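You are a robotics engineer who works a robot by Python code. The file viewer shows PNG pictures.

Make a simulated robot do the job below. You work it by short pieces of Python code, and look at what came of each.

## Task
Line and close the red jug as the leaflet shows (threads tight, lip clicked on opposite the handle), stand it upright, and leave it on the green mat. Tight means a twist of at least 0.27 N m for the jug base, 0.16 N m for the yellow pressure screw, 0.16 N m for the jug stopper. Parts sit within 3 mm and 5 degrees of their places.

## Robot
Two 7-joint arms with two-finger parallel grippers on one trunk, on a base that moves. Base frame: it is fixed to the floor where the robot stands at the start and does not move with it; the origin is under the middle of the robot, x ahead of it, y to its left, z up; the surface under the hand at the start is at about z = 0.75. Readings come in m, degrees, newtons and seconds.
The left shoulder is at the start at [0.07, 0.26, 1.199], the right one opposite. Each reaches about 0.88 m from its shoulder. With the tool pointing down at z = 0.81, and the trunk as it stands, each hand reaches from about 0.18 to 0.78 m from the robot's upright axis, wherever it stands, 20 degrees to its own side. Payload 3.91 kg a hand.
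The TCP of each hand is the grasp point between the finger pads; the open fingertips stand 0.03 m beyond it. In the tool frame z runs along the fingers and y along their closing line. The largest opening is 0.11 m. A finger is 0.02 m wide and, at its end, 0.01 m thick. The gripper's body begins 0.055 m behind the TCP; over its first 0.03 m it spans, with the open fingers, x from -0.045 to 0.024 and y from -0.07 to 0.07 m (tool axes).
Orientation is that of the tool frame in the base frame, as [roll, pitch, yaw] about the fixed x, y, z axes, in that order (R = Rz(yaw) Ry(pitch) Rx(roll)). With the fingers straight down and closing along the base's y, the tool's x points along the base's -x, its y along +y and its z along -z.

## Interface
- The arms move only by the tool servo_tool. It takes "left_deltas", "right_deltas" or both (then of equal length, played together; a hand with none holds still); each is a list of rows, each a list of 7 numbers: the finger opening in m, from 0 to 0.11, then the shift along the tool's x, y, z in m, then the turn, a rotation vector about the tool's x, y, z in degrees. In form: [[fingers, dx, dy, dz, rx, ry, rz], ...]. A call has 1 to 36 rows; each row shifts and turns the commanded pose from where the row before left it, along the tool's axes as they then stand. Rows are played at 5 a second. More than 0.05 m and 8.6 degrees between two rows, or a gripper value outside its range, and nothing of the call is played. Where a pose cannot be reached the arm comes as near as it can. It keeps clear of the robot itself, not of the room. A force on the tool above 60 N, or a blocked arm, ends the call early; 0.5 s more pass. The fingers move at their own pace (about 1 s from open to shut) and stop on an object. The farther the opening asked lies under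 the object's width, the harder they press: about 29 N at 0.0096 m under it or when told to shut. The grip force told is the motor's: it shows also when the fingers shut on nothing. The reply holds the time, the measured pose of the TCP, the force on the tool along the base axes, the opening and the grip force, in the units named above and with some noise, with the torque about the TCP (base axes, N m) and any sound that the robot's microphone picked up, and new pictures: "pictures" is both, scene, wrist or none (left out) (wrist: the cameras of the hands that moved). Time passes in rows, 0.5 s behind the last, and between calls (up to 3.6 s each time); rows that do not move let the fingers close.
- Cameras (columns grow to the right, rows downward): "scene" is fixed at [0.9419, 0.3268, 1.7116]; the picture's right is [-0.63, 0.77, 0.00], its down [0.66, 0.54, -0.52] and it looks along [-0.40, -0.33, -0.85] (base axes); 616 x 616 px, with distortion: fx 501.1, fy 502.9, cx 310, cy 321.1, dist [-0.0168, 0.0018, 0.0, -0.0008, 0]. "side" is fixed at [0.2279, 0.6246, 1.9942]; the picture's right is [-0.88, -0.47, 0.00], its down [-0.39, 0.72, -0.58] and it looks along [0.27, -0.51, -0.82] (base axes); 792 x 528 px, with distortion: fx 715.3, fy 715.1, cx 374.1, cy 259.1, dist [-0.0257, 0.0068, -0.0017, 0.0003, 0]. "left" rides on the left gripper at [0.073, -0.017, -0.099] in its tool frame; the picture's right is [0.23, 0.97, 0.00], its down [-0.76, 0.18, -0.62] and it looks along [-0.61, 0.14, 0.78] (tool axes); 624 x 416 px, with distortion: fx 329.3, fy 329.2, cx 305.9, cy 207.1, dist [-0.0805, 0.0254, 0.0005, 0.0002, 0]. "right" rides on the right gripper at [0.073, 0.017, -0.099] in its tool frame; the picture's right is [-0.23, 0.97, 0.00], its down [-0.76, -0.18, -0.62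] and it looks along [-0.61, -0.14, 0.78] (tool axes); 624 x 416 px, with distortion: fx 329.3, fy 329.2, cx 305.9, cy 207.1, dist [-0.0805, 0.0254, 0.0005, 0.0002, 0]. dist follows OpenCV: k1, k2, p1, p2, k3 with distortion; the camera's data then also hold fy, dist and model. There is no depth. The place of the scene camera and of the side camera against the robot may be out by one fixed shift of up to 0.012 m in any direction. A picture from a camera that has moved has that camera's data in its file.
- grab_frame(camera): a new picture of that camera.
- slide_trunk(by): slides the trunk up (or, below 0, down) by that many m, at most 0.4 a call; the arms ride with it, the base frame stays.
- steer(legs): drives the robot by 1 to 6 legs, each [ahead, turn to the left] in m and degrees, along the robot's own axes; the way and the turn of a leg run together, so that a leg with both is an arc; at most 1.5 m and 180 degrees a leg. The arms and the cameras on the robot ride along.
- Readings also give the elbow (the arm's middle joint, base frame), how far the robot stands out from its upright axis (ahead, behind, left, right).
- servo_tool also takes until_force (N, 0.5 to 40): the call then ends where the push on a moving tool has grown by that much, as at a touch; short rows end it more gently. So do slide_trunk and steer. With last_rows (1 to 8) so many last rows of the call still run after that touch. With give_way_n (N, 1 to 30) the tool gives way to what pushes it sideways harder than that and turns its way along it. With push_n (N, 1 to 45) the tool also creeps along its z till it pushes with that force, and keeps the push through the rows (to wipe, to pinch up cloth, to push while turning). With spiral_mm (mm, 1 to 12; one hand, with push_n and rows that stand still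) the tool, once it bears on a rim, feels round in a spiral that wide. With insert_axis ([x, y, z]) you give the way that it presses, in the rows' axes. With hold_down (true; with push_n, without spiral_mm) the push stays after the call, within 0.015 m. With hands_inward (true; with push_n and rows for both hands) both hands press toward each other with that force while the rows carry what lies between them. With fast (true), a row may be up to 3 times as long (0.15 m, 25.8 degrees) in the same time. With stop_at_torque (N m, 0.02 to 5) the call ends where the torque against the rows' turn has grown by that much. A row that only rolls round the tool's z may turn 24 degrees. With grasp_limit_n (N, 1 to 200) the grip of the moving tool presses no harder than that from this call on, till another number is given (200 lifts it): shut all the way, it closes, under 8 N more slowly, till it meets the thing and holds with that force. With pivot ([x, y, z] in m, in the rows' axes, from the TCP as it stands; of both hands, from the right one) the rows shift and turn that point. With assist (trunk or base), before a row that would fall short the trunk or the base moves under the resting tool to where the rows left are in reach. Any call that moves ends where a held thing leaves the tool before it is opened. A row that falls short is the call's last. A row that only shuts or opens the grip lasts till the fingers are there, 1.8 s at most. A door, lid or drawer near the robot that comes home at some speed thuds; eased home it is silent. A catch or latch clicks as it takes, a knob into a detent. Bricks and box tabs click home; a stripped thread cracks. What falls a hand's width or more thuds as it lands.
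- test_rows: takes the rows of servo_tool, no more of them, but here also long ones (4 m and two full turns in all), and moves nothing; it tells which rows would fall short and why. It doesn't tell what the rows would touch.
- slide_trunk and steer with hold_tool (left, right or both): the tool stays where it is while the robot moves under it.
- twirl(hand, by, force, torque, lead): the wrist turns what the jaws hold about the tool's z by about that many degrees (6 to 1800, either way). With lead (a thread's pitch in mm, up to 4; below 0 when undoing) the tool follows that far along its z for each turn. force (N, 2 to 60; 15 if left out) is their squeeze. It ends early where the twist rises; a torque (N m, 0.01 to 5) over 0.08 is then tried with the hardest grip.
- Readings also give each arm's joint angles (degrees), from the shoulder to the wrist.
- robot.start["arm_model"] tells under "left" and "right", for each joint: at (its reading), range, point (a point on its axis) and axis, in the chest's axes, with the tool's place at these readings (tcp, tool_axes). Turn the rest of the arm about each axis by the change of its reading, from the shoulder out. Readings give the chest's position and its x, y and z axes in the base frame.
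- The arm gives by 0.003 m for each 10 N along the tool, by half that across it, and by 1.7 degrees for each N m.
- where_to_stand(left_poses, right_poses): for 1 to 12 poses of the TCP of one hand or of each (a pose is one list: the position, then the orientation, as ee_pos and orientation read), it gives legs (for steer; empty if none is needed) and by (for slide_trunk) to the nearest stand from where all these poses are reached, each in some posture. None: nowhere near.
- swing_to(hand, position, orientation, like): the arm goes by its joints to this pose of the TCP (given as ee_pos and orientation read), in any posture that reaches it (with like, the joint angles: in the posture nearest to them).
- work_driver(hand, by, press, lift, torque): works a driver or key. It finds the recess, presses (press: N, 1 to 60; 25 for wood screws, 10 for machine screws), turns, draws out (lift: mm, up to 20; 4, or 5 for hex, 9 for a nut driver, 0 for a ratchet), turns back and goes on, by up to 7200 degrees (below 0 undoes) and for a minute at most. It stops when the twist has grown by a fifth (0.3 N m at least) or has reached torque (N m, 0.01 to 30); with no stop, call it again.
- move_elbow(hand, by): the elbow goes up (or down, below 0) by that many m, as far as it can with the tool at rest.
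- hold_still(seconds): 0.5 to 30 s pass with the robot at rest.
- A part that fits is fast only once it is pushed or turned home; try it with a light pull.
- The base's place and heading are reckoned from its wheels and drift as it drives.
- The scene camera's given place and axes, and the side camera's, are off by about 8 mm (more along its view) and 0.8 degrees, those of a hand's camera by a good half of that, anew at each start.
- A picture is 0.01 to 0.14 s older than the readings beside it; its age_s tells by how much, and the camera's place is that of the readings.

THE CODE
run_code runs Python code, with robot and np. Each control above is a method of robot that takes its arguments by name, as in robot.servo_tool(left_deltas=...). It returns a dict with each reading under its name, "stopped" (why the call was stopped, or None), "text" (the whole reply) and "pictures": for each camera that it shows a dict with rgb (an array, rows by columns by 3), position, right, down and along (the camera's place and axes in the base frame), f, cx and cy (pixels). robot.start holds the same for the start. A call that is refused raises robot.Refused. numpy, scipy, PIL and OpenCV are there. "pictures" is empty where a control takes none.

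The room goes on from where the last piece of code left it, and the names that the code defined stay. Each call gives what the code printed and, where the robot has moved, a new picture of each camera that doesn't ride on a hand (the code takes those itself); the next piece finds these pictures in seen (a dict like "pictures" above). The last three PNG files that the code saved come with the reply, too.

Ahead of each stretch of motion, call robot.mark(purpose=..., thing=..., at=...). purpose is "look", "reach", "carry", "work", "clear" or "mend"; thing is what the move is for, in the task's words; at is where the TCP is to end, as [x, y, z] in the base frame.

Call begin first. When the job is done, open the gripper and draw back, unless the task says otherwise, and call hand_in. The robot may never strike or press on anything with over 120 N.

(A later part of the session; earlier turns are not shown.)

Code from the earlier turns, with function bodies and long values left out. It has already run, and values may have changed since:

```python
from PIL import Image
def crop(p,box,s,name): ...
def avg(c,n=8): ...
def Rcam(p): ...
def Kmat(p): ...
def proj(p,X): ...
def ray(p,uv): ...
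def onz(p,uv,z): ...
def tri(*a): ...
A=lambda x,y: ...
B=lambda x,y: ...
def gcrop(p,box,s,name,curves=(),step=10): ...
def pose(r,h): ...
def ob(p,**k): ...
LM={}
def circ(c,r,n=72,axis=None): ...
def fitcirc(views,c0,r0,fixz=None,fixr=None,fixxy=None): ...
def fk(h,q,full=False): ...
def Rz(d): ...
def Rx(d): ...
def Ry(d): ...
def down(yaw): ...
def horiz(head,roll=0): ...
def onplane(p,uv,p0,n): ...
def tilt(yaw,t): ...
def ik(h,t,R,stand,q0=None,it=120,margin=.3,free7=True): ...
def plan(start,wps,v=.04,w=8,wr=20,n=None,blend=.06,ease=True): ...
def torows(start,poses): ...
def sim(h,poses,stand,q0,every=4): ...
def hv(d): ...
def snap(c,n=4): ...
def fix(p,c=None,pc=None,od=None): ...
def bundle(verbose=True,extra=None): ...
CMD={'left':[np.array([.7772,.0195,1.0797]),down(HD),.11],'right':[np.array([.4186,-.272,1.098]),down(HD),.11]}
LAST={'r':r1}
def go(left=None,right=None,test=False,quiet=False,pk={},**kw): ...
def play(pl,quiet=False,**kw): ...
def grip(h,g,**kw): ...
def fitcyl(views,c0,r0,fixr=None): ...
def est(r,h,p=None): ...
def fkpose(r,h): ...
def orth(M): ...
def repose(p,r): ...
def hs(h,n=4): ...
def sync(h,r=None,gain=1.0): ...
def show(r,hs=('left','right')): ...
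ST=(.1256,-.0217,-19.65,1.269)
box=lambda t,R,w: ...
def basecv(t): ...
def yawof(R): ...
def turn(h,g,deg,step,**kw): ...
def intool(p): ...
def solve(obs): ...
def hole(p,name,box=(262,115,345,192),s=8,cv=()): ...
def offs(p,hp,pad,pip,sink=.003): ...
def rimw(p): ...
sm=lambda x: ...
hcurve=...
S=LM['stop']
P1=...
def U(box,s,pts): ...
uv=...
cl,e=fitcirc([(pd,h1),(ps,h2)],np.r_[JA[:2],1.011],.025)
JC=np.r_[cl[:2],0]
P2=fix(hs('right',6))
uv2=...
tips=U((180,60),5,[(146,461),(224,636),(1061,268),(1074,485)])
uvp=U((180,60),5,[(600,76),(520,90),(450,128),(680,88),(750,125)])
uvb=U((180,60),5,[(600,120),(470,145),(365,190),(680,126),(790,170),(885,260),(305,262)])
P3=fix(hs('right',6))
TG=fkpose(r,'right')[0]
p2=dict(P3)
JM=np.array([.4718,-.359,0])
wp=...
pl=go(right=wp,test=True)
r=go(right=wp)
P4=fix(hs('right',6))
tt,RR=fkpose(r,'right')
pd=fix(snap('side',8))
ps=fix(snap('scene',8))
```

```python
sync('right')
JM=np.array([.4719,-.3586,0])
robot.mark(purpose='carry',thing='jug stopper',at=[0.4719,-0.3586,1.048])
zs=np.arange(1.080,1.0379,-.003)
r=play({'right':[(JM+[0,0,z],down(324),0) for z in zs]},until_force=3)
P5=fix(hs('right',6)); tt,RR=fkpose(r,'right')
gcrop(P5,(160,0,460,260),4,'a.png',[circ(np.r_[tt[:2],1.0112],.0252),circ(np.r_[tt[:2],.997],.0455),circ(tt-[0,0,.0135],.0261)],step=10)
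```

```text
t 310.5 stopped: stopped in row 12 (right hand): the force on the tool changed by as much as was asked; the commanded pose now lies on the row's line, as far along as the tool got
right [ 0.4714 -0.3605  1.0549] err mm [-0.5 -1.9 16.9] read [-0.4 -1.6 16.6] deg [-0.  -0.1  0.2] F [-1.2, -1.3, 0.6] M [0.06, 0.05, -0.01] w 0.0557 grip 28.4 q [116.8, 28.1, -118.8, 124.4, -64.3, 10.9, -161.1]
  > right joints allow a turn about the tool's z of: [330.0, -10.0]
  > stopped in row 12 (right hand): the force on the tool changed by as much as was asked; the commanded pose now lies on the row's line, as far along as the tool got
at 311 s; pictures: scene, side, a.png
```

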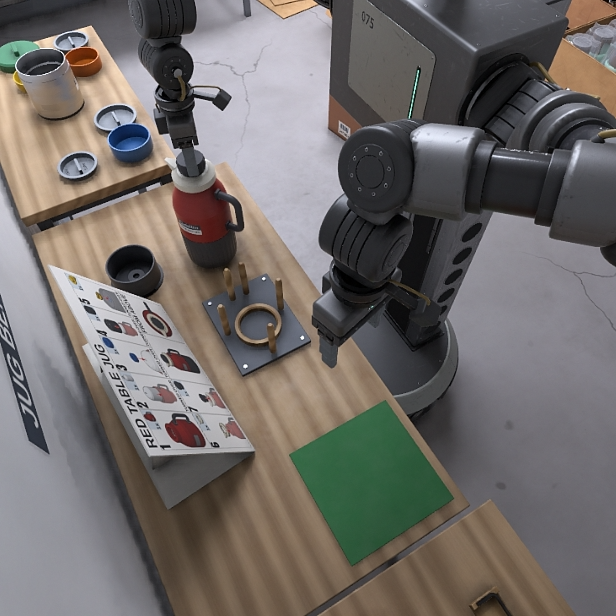

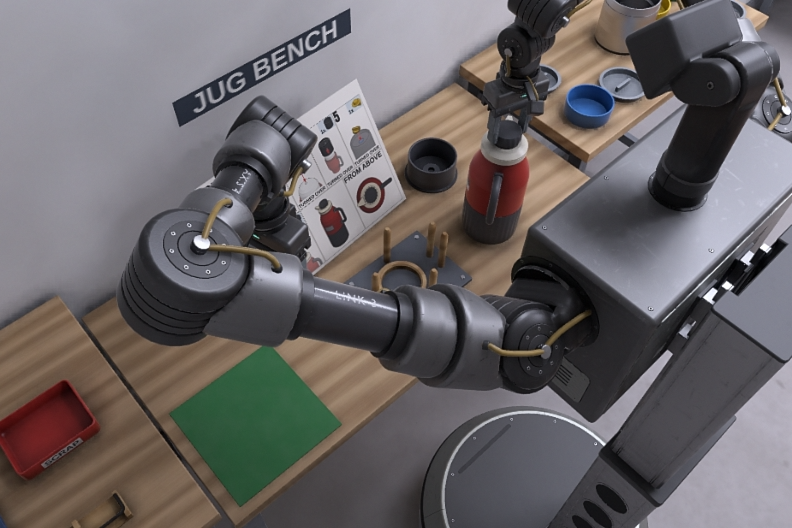

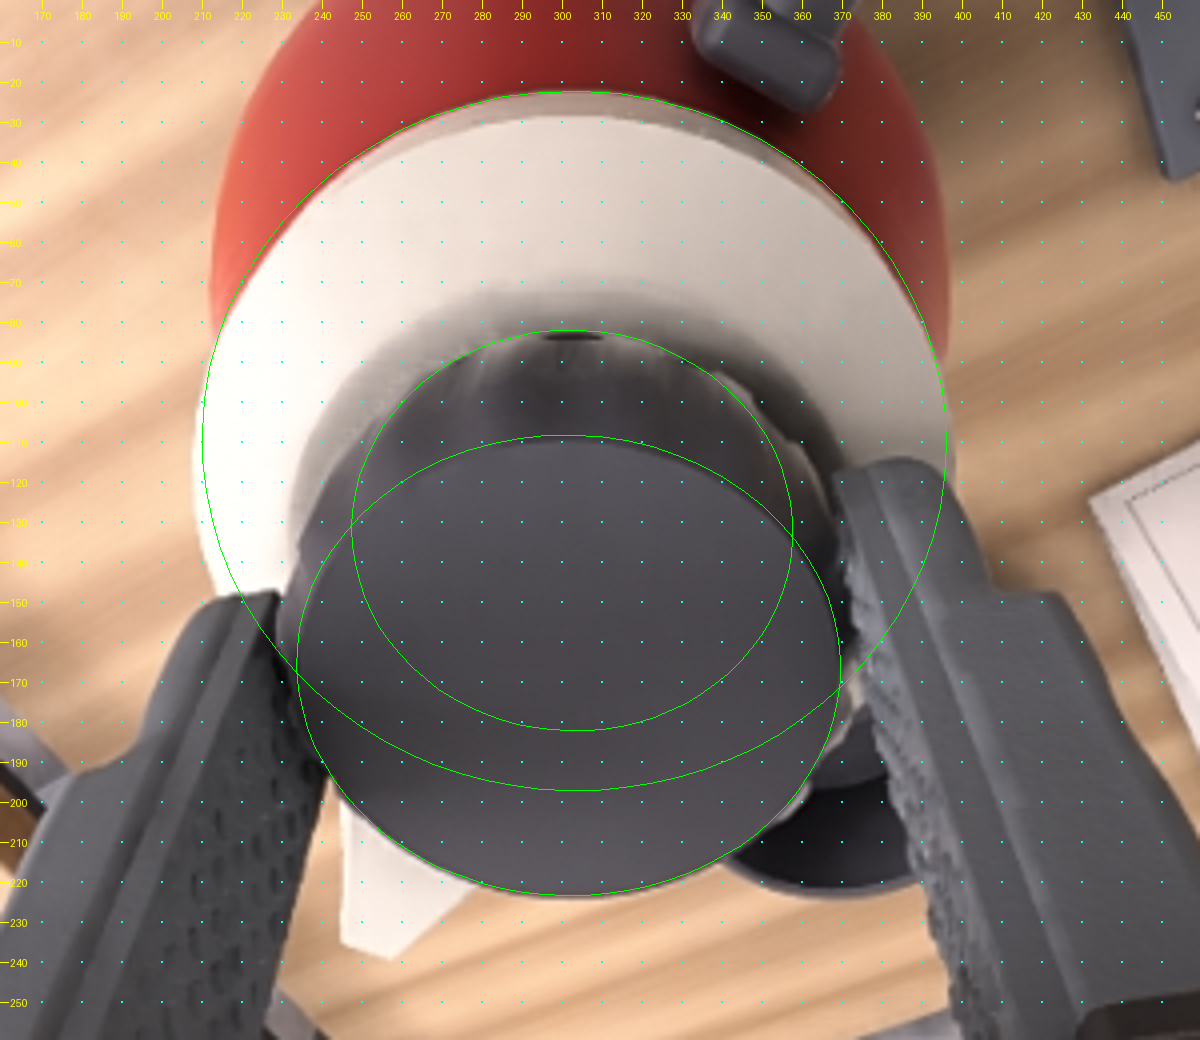

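```python
robot.mark(purpose='work',thing='jug stopper',at=[0.4715,-0.360,1.05])
r=turn('right',0,322,14,push_n=7,stop_at_torque=.1)
def jugpics(hd=104.7,c=None):
    c=JC if c is None else c
    pd=fix(snap('side',6)); ps=fix(snap('scene',6)); top=c+[0,0,1.0112]
    cv=[hcurve(c,hd),np.array([top,top+.07*hv(hd+180)])]
    a=gcrop(pd,(455,95,545,250),6,'b.png',cv,step=10); b=gcrop(ps,(155,130,255,285),6,'b.png',cv,step=10)
    im=Image.new('RGB',(a.width+b.width,a.height)); im.paste(a,(0,0)); im.paste(b,(a.width,0)); im.save('b.png')
P5=fix(hs('right',6)); tt,RR=fkpose(r,'right')
gcrop(P5,(160,0,460,260),3,'a.png',[circ(np.r_[tt[:2],.997],.0455),circ(tt-[0,0,.0135],.0261)],step=20)
jugpics()
```

```text
t 315.6 stopped: None
right [ 0.471  -0.3606  1.0517] err mm [-0.4 -0.1 -3.1] read [ 0.4  0.7 -2.9] deg [-0. -0. -0.] F [-1.6, -2.1, 4.8] M [0.11, -0.01, 0.03] w 0.0557 grip 28.9 q [104.7, 31.6, -100.8, 123.7, -80.6, 8.7, 159.7]
  > right joints allow a turn about the tool's z of: [10.0, -330.0]
yaw 2.271044484705047
at 316 s; pictures: scene, side, a.png, b.png
```

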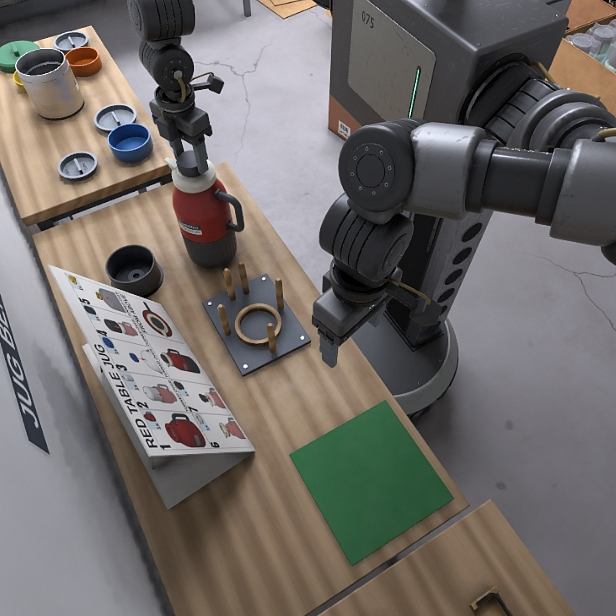

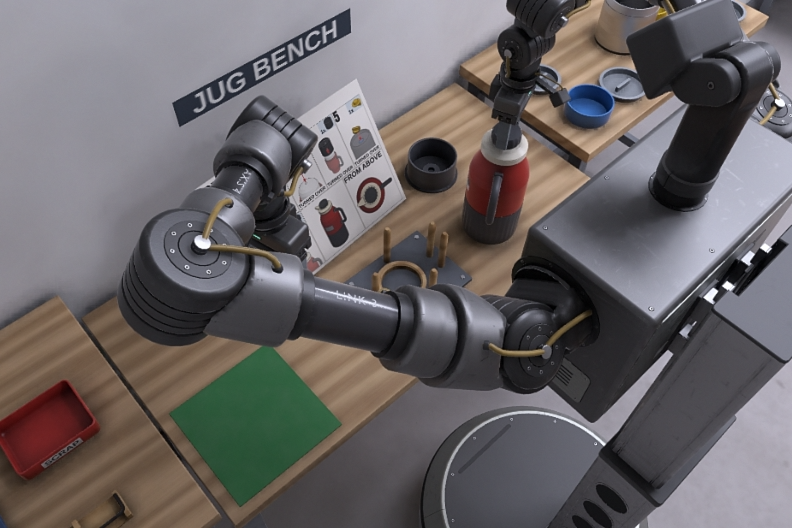

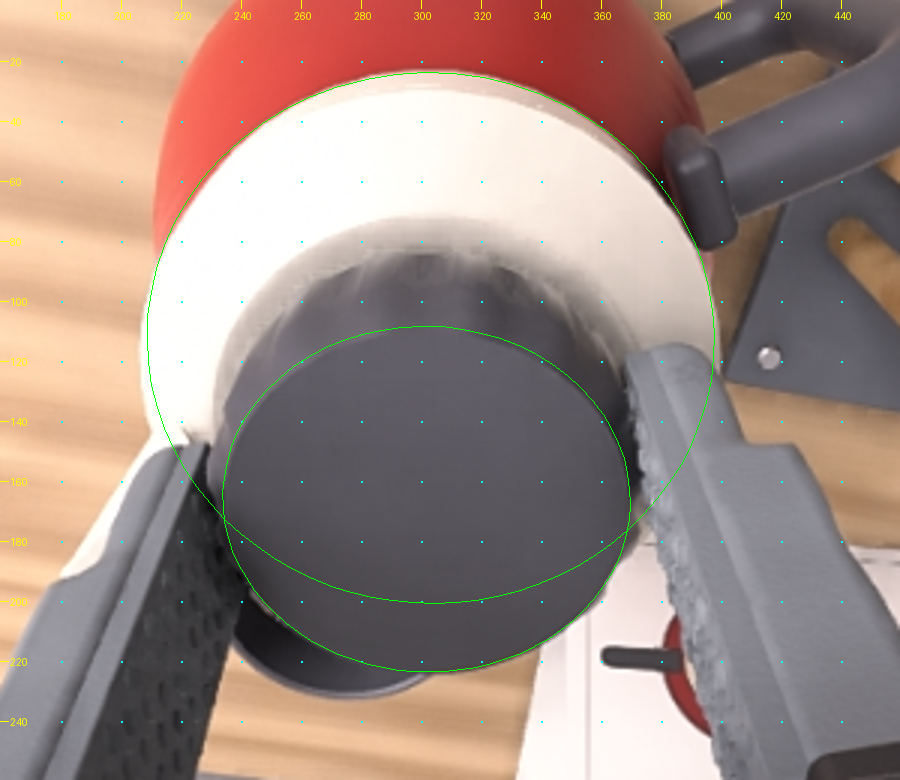

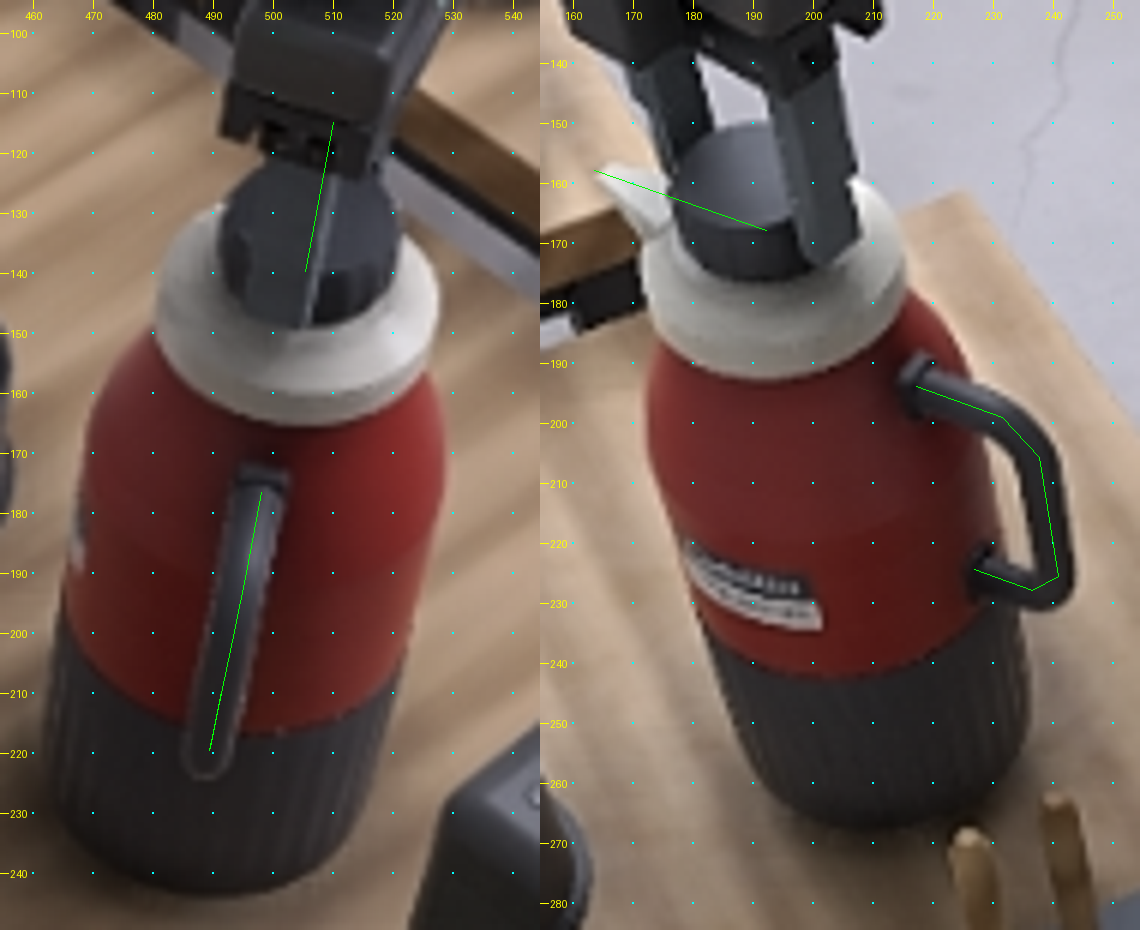

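```python
robot.mark(purpose='work',thing='jug stopper',at=[0.4715,-0.360,1.049])
zg=fkpose(r,'right')[0][2]
r=robot.servo_tool(right_deltas=[[0,0,0,-.002,0,0,0],[.07,0,0,0,0,0,0]]+[[.07,0,0,0,0,0,-320/14]]*14); LAST['r']=r
tt,RR=fkpose(r,'right'); CMD['right']=[tt.copy(),down(yawof(RR)),.07]; show(r,('right',)); sync('right'); print(zg,yawof(RR))
P5=fix(hs('right',6))
gcrop(P5,(160,0,460,260),4,'a.png',[circ(np.r_[tt[:2],.997],.0455),circ(np.r_[tt[:2],zg-.0135],.0261)],step=20)
```

```text
t 319.5 stopped: None
right [ 0.4725 -0.3596  1.0523] err mm [0. 0. 0.] read [-0.1  0.6 -1.3] deg [ 0.  -0.3  0. ] F [-0.6, -0.5, -0.5] M [-0.04, 0.01, 0.03] w 0.0698 grip 0.1 q [118.0, 27.2, -121.4, 124.4, -61.7, 10.6, -159.0]
  > right joints allow a turn about the tool's z of: [330.0, -10.0]
1.051690574016936 -37.62697953626741
at 320 s; pictures: scene, side, a.png
```

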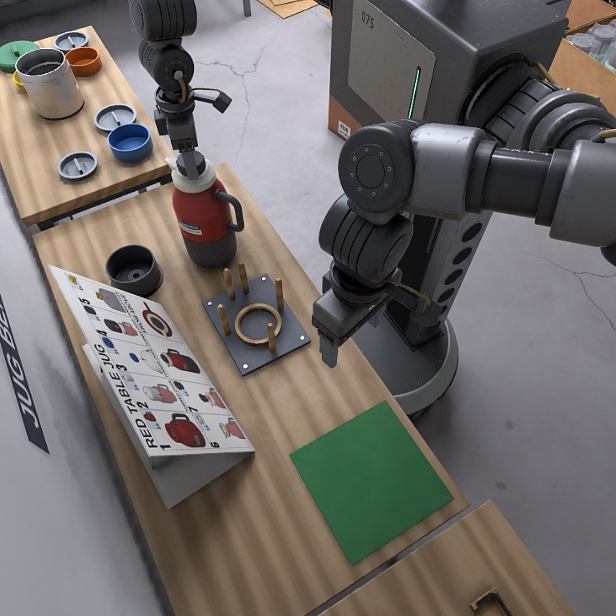

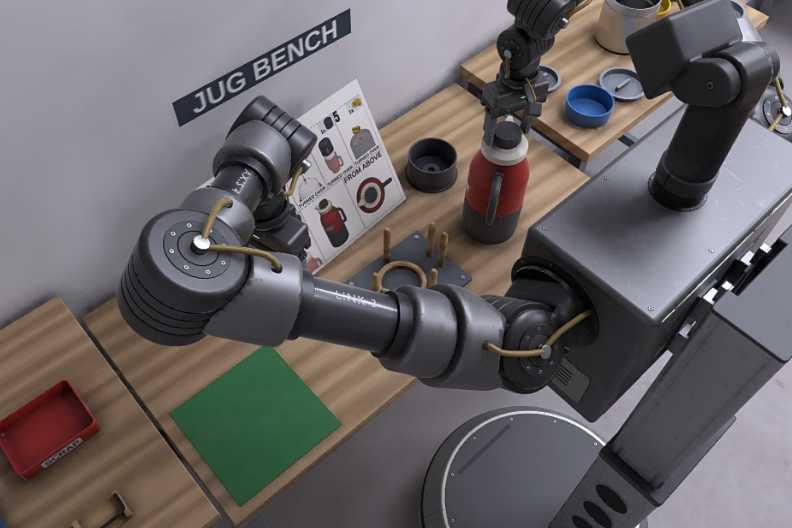

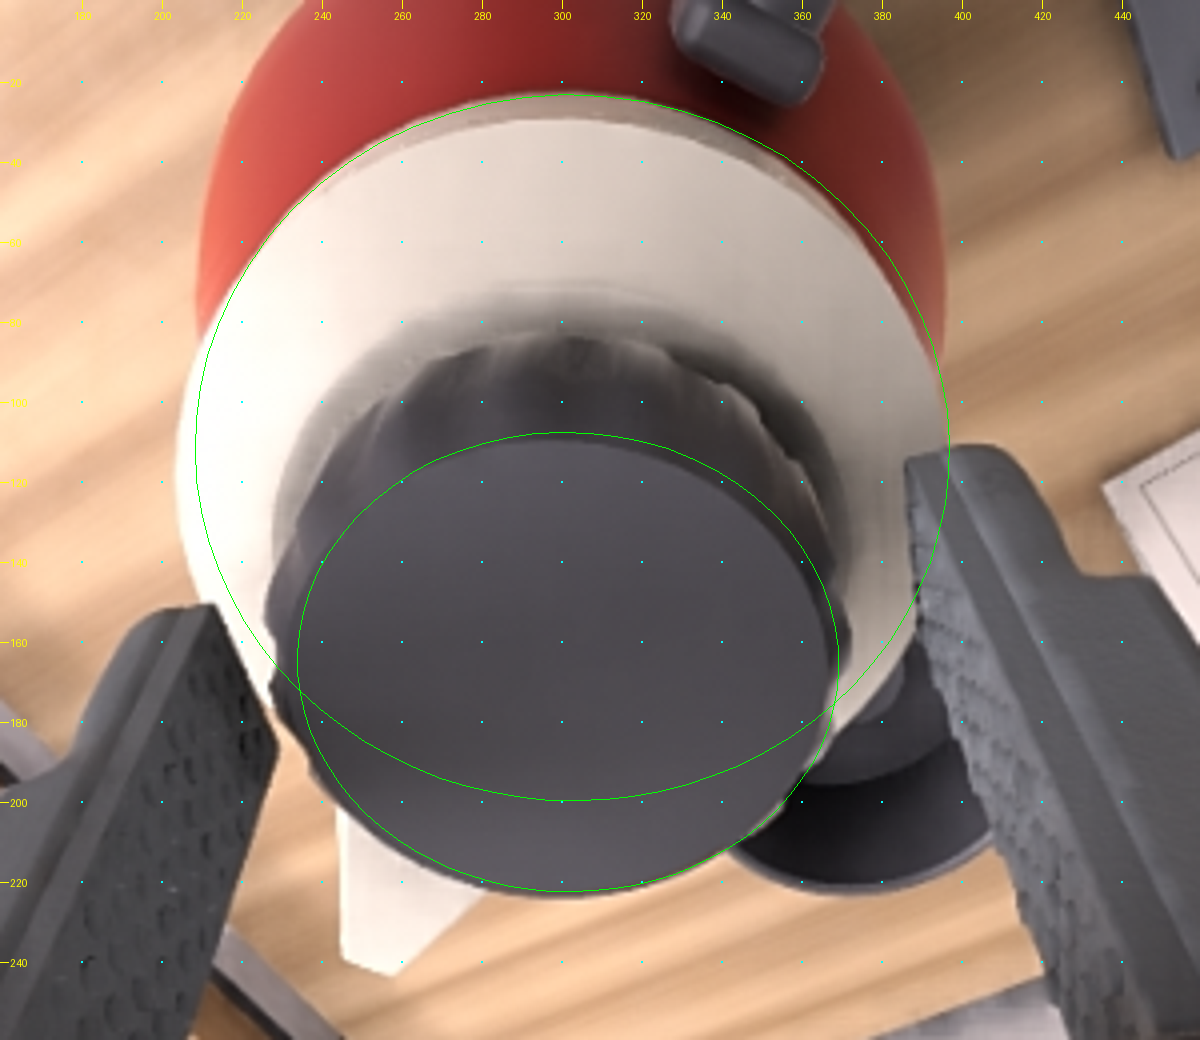

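```python
r=play({'right':[(CMD['right'][0]+CMD['right'][1]@np.array([-.0003,-.001,.0005]),CMD['right'][1],0)]})
r=turn('right',0,320,11,push_n=9,stop_at_torque=.1)
P5=fix(hs('right',6)); tt,RR=fkpose(r,'right')
gcrop(P5,(160,0,460,260),3,'a.png',[circ(np.r_[tt[:2],.997],.0455),circ(tt-[0,0,.0135],.0261)],step=20)
jugpics()
```

```text
t 320.5 stopped: None
right [ 0.4708 -0.3606  1.0512] err mm [-1.3 -0.1 -0.4] read [ 0.4 -0.7 -0.2] deg [ 0.1  0.1 -0.1] F [0.1, 0.4, 1.3] M [-0.01, 0.03, -0.02] w 0.0563 grip 29.1 q [117.9, 27.4, -121.5, 124.6, -61.7, 10.5, -159.0]
  > right joints allow a turn about the tool's z of: [330.0, -10.0]
t 327.2 stopped: None
right [ 0.471  -0.3611  1.0486] err mm [-1.1 -0.6 -2.9] read [-1.1  0.5 -2.9] deg [ 0.1 -0.1  0. ] F [-0.7, -2.0, 6.8] M [0.03, 0.06, 0.01] w 0.0563 grip 29.2 q [105.5, 31.6, -102.8, 123.7, -78.8, 8.4, 159.7]
  > right joints allow a turn about the tool's z of: [10.0, -330.0]
yaw 2.0974657926327867
at 327 s; pictures: scene, side, a.png, b.png
```

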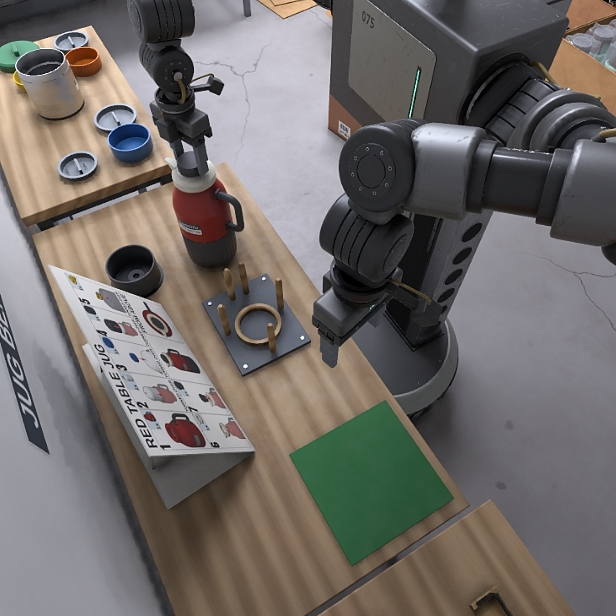

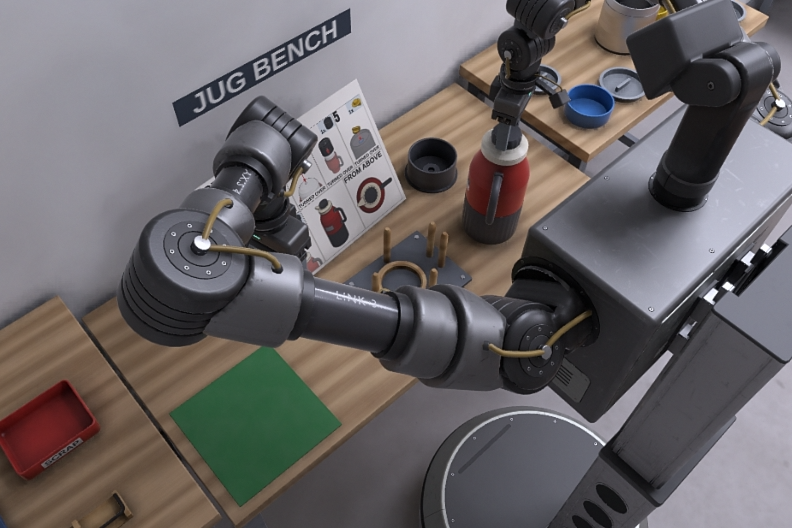

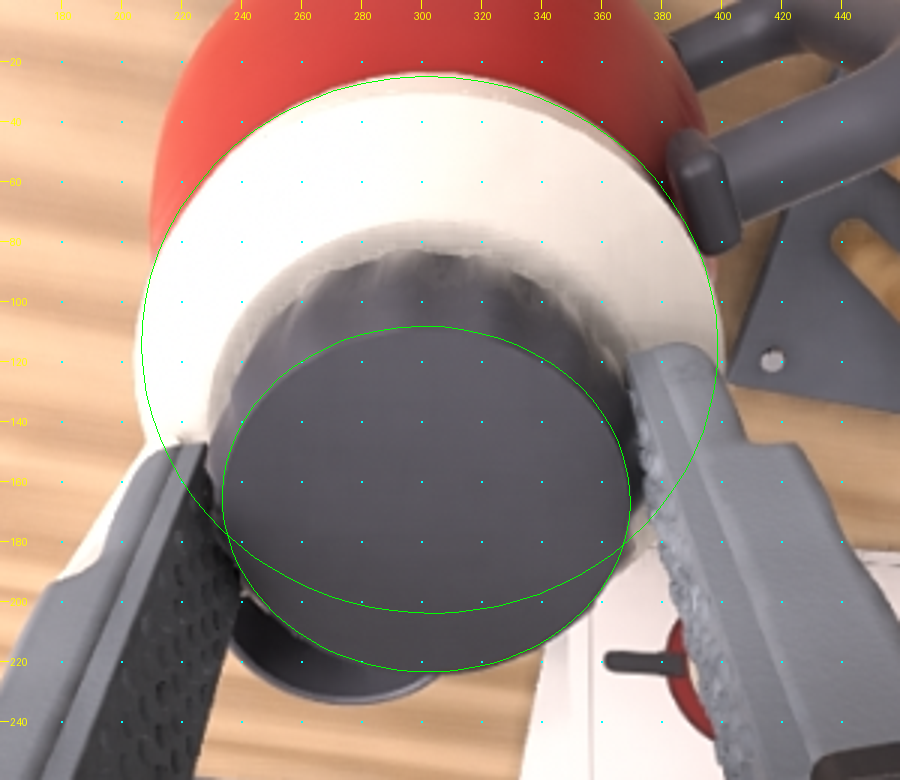

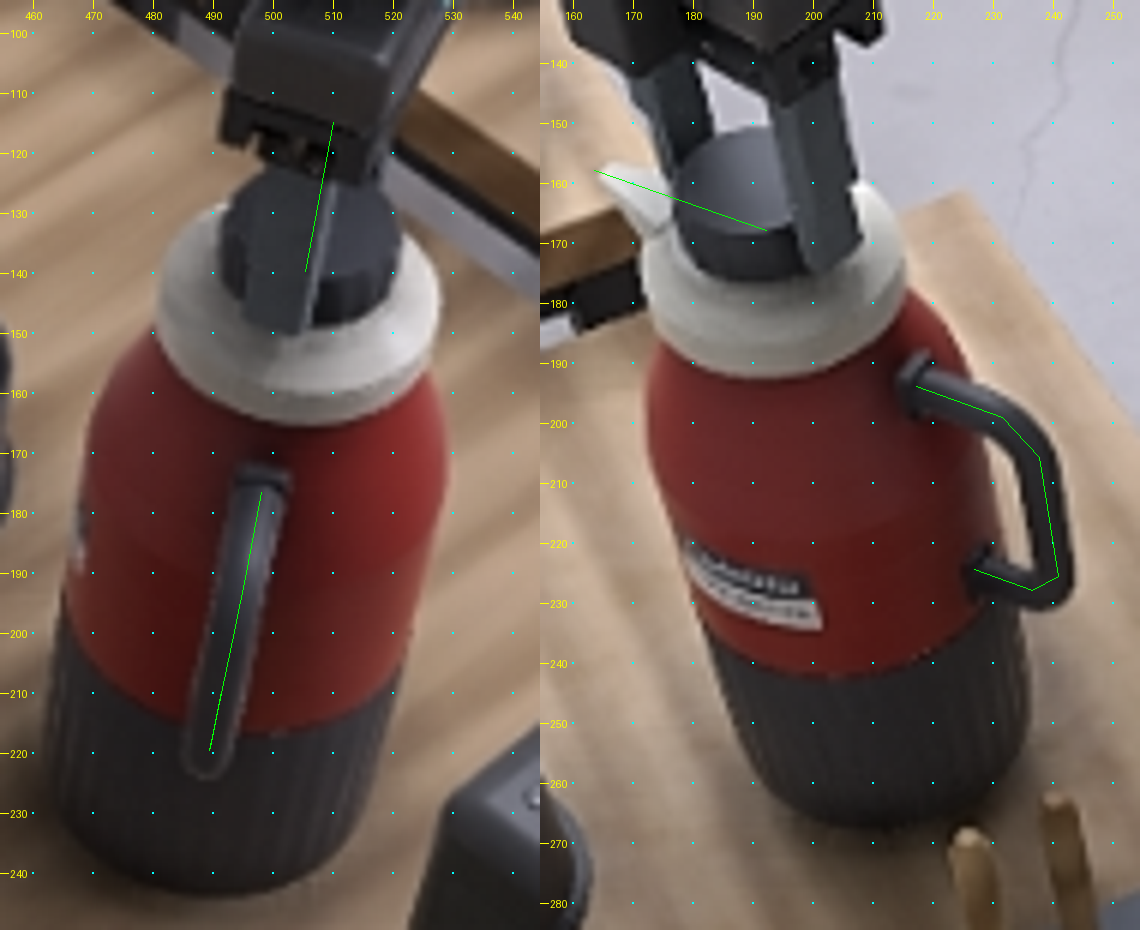

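```python
robot.mark(purpose='work',thing='jug stopper',at=[0.4712,-0.3605,1.046])
zg=fkpose(r,'right')[0][2]
r=robot.servo_tool(right_deltas=[[0,0,0,-.003,0,0,0],[.07,0,0,0,0,0,0]]+[[.07,0,0,0,0,0,-320/14]]*14); LAST['r']=r
tt,RR=fkpose(r,'right'); CMD['right']=[tt.copy(),down(yawof(RR)),.07]; show(r,('right',)); sync('right'); print(zg,yawof(RR))
tgt=np.array([.4713,-.3604,zg+.0003]); d=tgt-CMD['right'][0]; print(d*1000)
if np.abs(d).max()<.004:
    r=play({'right':[(CMD['right'][0]+.7*d,CMD['right'][1],0)]})
    r=turn('right',0,320,10,push_n=11,stop_at_torque=.1)
P5=fix(hs('right',6)); tt,RR=fkpose(r,'right')
gcrop(P5,(160,0,460,260),3,'a.png',[circ(np.r_[tt[:2],.997],.0455),circ(tt-[0,0,.0135],.0261)],step=20)
jugpics()
```

```text
t 331.0 stopped: None
right [ 0.4709 -0.3607  1.0483] err mm [0. 0. 0.] read [ 1.1 -0.9  0.9] deg [ 0.  -0.3  0. ] F [0.1, -0.6, 0.7] M [-0.01, 0.0, 0.02] w 0.0704 grip 0.2 q [116.3, 28.0, -119.9, 124.5, -63.3, 9.6, -159.3]
  > right joints allow a turn about the tool's z of: [330.0, -10.0]
1.0486291257989095 -37.63421871116615
[0.2106 0.501  0.4313]
t 332.0 stopped: None
right [ 0.4709 -0.3602  1.0488] err mm [-0.3  0.3  0. ] read [-0.   0.1 -0.3] deg [-0.   0.1 -0.1] F [-0.2, -0.3, 0.4] M [0.01, 0.02, 0.01] w 0.0567 grip 28.8 q [116.3, 27.9, -119.8, 124.4, -63.4, 9.8, -159.2]
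  > right joints allow a turn about the tool's z of: [330.0, -10.0]
t 334.0 stopped: stopped in row 8 (right hand): the torque grew by the amount asked; the commanded pose is now the measured one
right [ 0.4716 -0.3614  1.0481] err mm [ 0.4 -0.9 -0.7] read [ 2.4  0.2 -1.2] deg [-0.3 -0.   0. ] F [-0.2, -0.6, 0.4] M [0.03, 0.04, -0.02] w 0.0567 grip 29.2 q [113.7, 28.9, -115.8, 124.0, -67.5, 9.5, -99.8]
  > right joints allow a turn about the tool's z of: [270.0, -70.0]
  > stopped in row 8 (right hand): the torque grew by the amount asked; the commanded pose is now the measured one
yaw -97.58287674443662
at 334 s; pictures: scene, side, a.png, b.png
```

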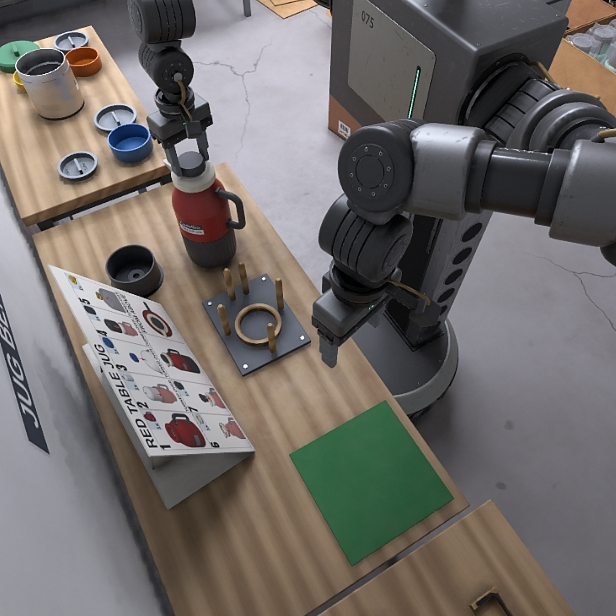

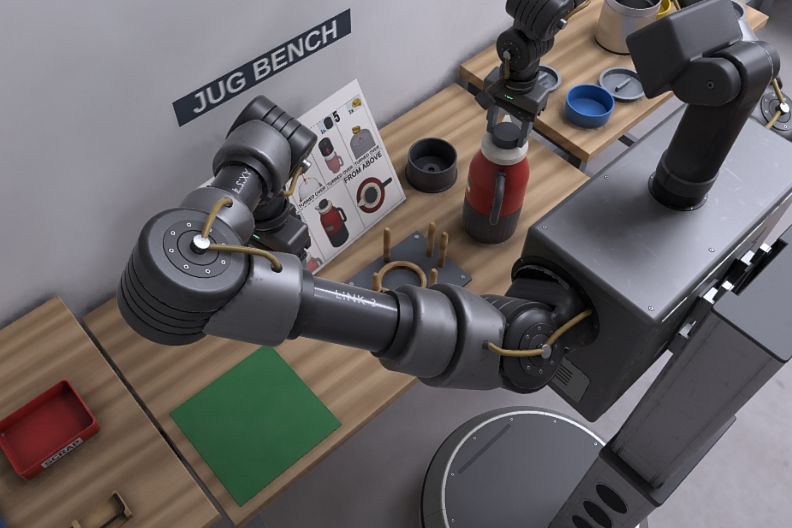

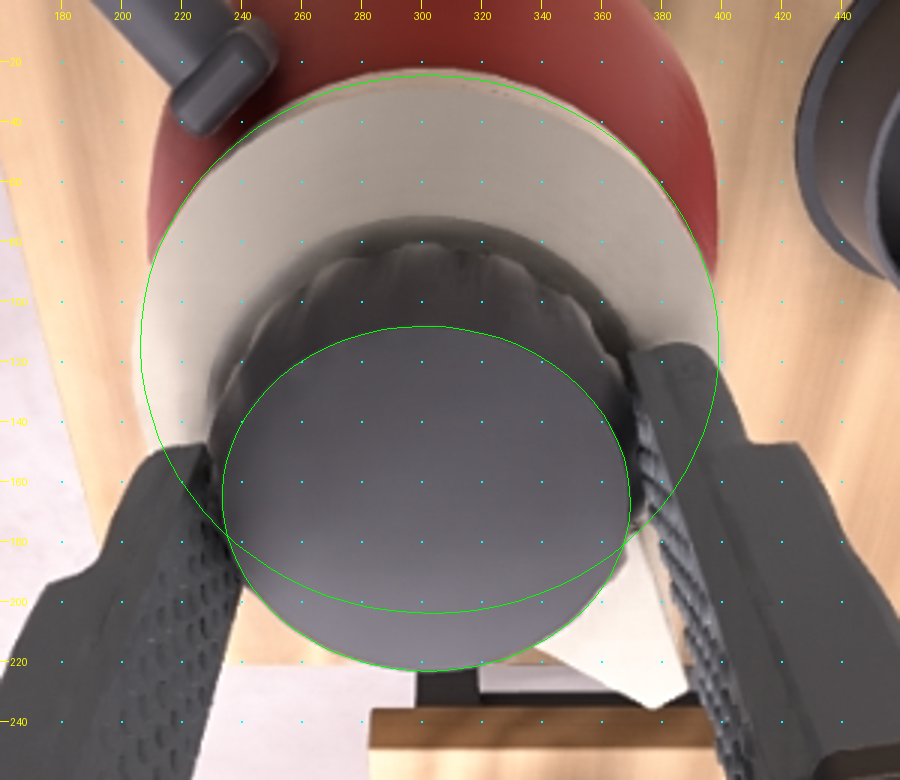

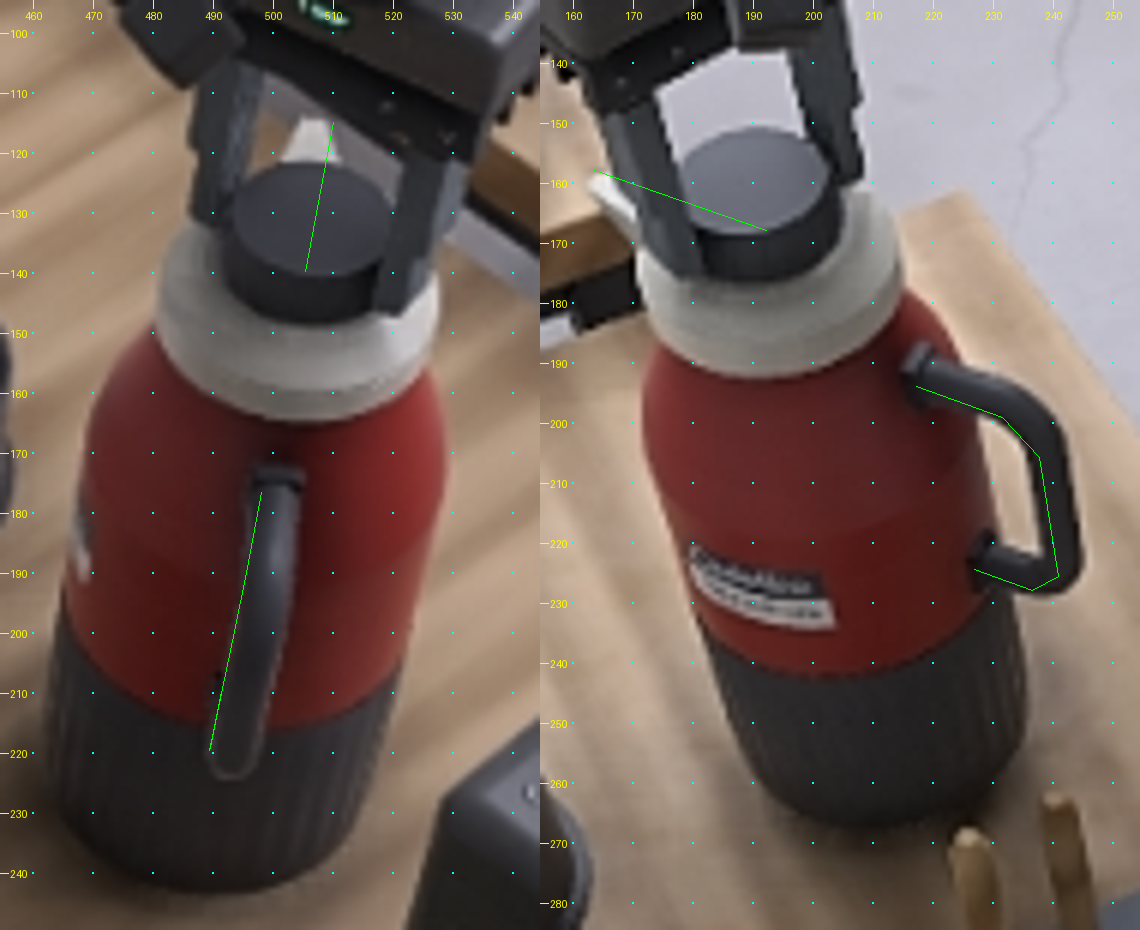

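```python
robot.mark(purpose='work',thing='jug stopper',at=[0.4716,-0.3612,1.048])
Z=[0,0,0,0,0,0,0]
r=robot.servo_tool(right_deltas=[Z]*4+[[0,0,0,0,0,0,1.0]]*4+[Z]*2,push_n=15); LAST['r']=r
tt,RR=fkpose(r,'right'); CMD['right'][1]=down(yawof(RR)); show(r,('right',)); print(yawof(RR)); sync('right')
P6=fix(hs('right',6))
gcrop(P6,(160,0,460,260),3,'a.png',[circ(np.r_[tt[:2],.997],.0455),circ(tt-[0,0,.0135],.0261)],step=20)
jugpics(110.5)
```

```text
t 336.1 stopped: None
right [ 0.4717 -0.362   1.0479] err mm [-0.3 -0.8 -0.1] read [ 1.3  1.2 -0.5] deg [-0.4 -0.1  0. ] F [-0.4, -2.9, 15.0] M [0.01, 0.18, 0.26] w 0.0567 grip 29.3 q [113.4, 28.8, -115.5, 123.7, -67.8, 9.4, -96.5]
  > left_mean force: [0.61, 0.09, 0.05]
  > right_mean force: [-0.26, -2.35, 15.55]
  > right joints allow a turn about the tool's z of: [260.0, -70.0]
-101.00930725381939
at 336 s; pictures: scene, side, a.png, b.png
```

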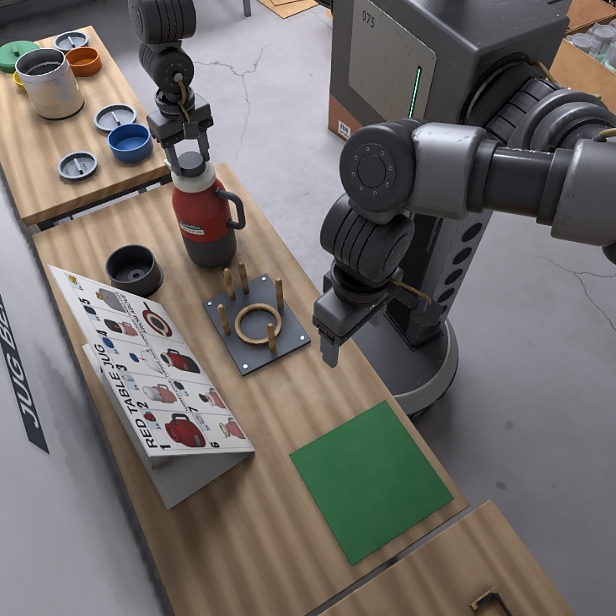

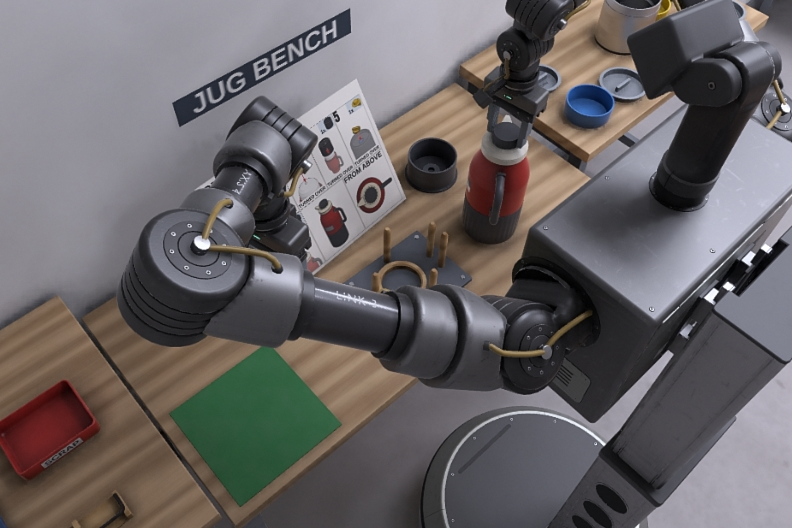

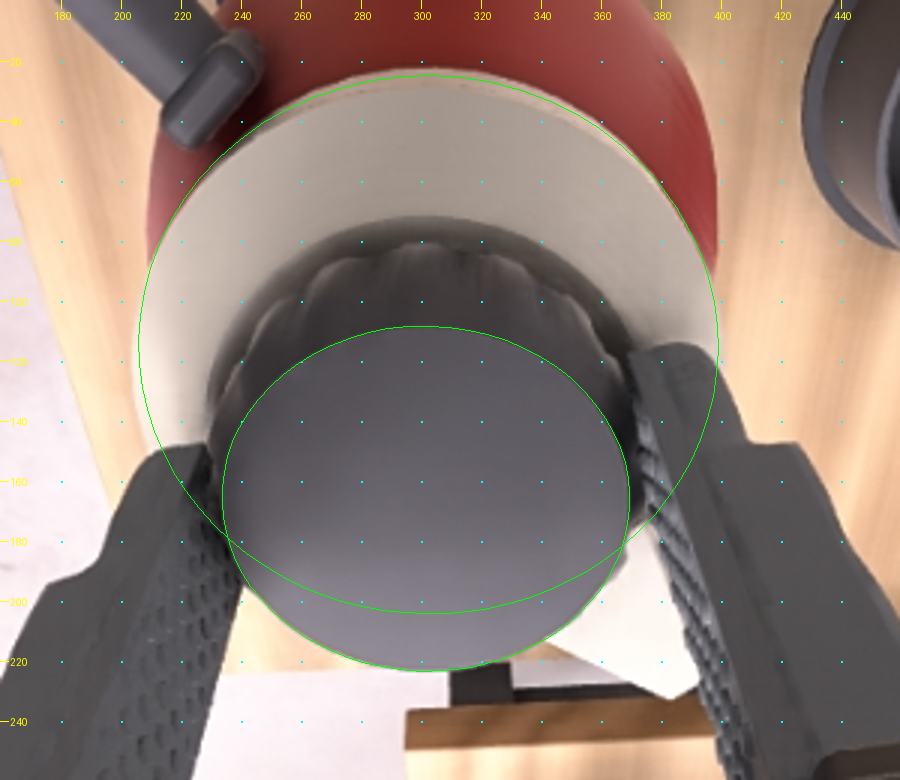

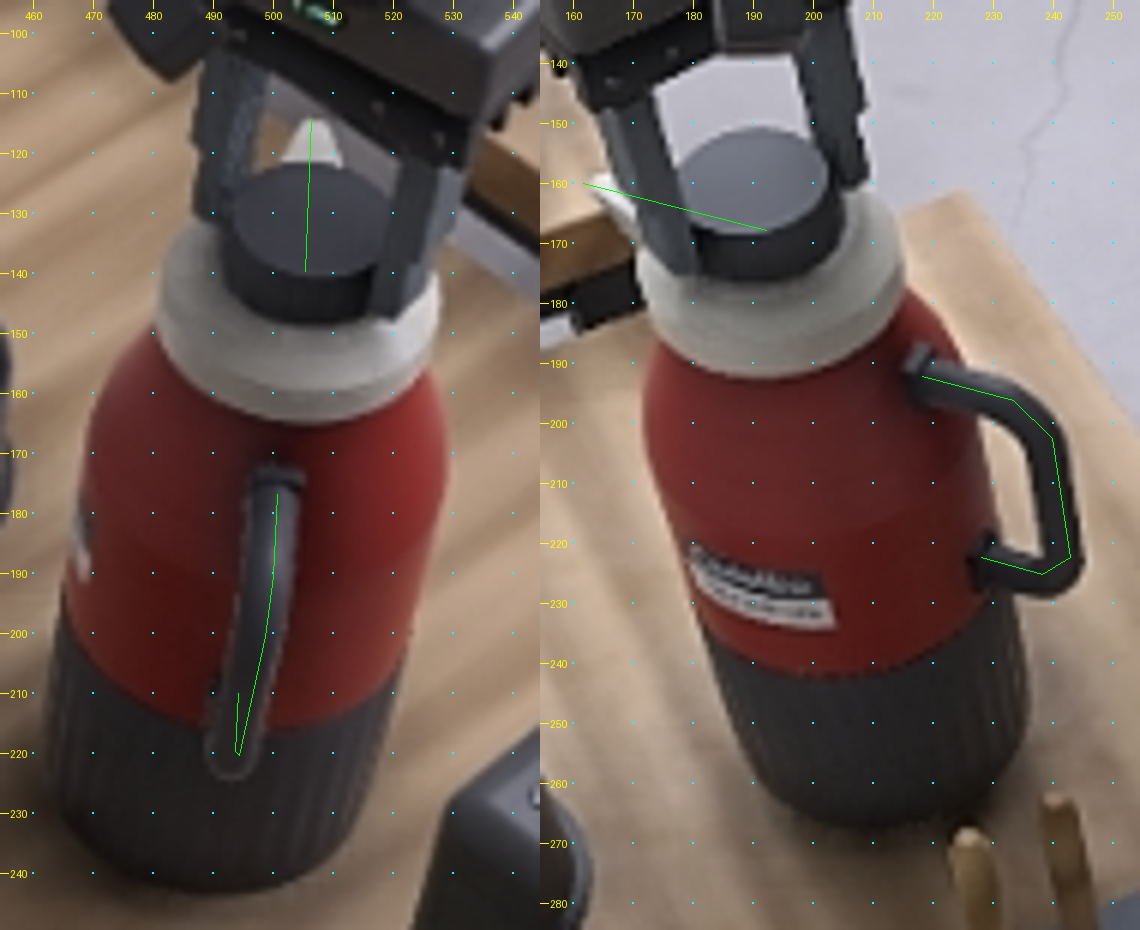

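```python
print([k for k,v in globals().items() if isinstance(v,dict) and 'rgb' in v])
import os; print(sorted(os.listdir('.'))[:80])
pl_=fix(hs('left',8)); Image.fromarray(pl_['rgb']).resize((1248,832),Image.BICUBIC).save('a.png')
pd=fix(snap('side',12)); gcrop(pd,(300,170,400,260),11,'b.png',[],step=100)
M=np.mean([LM[k] for k in('m1','m2','m3','m4')],0); print(M)
q0=np.array(LAST['r']['right_joint angles'])
for hd in (-19.65,0,10,20,30,40,50):
    for z in (1.052,1.19):
        q,e,pts=ik('right',np.r_[M[:2],z],down(-101+hd+19.65),(.1256,-.0201,hd,1.27),q0=q0); print(hd,z,round(e,4),q.round(),pts[3].round(2))
print(robot.where_to_stand(right_poses=[[*M[:2],1.052,180,0,120]]))
print(LAST['r']['text'])
```

```text
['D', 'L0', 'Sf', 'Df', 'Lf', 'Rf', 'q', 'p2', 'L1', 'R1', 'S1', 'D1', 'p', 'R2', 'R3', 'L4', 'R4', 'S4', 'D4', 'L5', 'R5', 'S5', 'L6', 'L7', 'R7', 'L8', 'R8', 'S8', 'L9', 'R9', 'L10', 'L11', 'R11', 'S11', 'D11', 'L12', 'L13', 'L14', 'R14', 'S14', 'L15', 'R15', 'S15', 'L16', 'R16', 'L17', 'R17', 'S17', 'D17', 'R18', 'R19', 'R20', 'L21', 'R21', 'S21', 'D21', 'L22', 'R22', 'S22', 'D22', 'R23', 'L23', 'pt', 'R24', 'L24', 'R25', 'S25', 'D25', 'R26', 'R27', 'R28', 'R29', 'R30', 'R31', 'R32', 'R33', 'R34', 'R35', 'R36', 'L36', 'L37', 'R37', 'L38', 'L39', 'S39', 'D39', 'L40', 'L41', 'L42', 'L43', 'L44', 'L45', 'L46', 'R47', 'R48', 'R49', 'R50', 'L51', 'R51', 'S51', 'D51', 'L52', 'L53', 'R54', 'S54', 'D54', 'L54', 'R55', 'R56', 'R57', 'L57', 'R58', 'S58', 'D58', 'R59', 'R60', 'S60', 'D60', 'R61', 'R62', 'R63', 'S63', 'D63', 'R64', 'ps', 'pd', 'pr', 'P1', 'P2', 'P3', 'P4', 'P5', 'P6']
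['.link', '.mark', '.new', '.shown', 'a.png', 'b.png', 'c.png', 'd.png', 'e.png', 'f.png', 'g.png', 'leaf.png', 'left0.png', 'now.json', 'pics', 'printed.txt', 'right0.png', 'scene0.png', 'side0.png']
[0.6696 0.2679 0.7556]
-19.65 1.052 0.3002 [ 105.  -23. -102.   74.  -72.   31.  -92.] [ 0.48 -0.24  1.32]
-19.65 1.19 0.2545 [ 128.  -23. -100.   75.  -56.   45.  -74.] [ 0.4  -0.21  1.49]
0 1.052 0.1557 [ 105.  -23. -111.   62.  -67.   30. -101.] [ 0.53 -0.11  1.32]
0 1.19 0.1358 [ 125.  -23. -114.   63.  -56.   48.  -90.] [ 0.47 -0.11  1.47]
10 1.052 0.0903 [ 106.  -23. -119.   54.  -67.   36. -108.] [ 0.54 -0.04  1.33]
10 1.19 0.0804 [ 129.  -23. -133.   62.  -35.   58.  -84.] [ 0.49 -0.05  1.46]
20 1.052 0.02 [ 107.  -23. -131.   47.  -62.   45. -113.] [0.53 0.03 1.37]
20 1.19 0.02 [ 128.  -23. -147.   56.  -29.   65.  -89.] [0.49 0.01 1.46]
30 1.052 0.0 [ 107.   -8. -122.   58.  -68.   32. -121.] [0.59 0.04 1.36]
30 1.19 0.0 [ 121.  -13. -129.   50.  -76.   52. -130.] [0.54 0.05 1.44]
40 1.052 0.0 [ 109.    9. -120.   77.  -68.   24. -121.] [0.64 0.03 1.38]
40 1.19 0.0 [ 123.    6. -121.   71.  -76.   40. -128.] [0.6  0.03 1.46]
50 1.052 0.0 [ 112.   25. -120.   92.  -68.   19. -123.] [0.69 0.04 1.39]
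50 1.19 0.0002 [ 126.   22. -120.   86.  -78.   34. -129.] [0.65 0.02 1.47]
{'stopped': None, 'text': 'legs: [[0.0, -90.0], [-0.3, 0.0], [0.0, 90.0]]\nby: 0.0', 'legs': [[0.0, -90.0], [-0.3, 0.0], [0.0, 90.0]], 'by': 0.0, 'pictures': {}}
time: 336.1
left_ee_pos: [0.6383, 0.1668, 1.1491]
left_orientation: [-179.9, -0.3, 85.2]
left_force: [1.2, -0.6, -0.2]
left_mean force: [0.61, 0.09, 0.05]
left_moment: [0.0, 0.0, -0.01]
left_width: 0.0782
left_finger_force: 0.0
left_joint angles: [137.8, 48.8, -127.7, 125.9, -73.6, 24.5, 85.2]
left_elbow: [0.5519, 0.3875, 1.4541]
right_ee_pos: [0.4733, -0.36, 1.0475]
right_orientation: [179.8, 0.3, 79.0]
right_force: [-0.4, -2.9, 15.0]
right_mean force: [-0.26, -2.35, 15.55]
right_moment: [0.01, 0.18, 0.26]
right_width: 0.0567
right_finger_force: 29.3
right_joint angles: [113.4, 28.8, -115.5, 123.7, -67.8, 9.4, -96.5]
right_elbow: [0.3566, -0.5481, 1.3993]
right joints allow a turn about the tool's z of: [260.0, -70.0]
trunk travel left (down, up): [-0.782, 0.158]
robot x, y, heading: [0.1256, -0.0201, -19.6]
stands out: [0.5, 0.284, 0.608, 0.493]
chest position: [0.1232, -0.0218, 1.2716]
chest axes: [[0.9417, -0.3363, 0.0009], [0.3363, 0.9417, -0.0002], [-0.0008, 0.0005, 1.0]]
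at 336 s; pictures: scene, side, a.png, b.png
```

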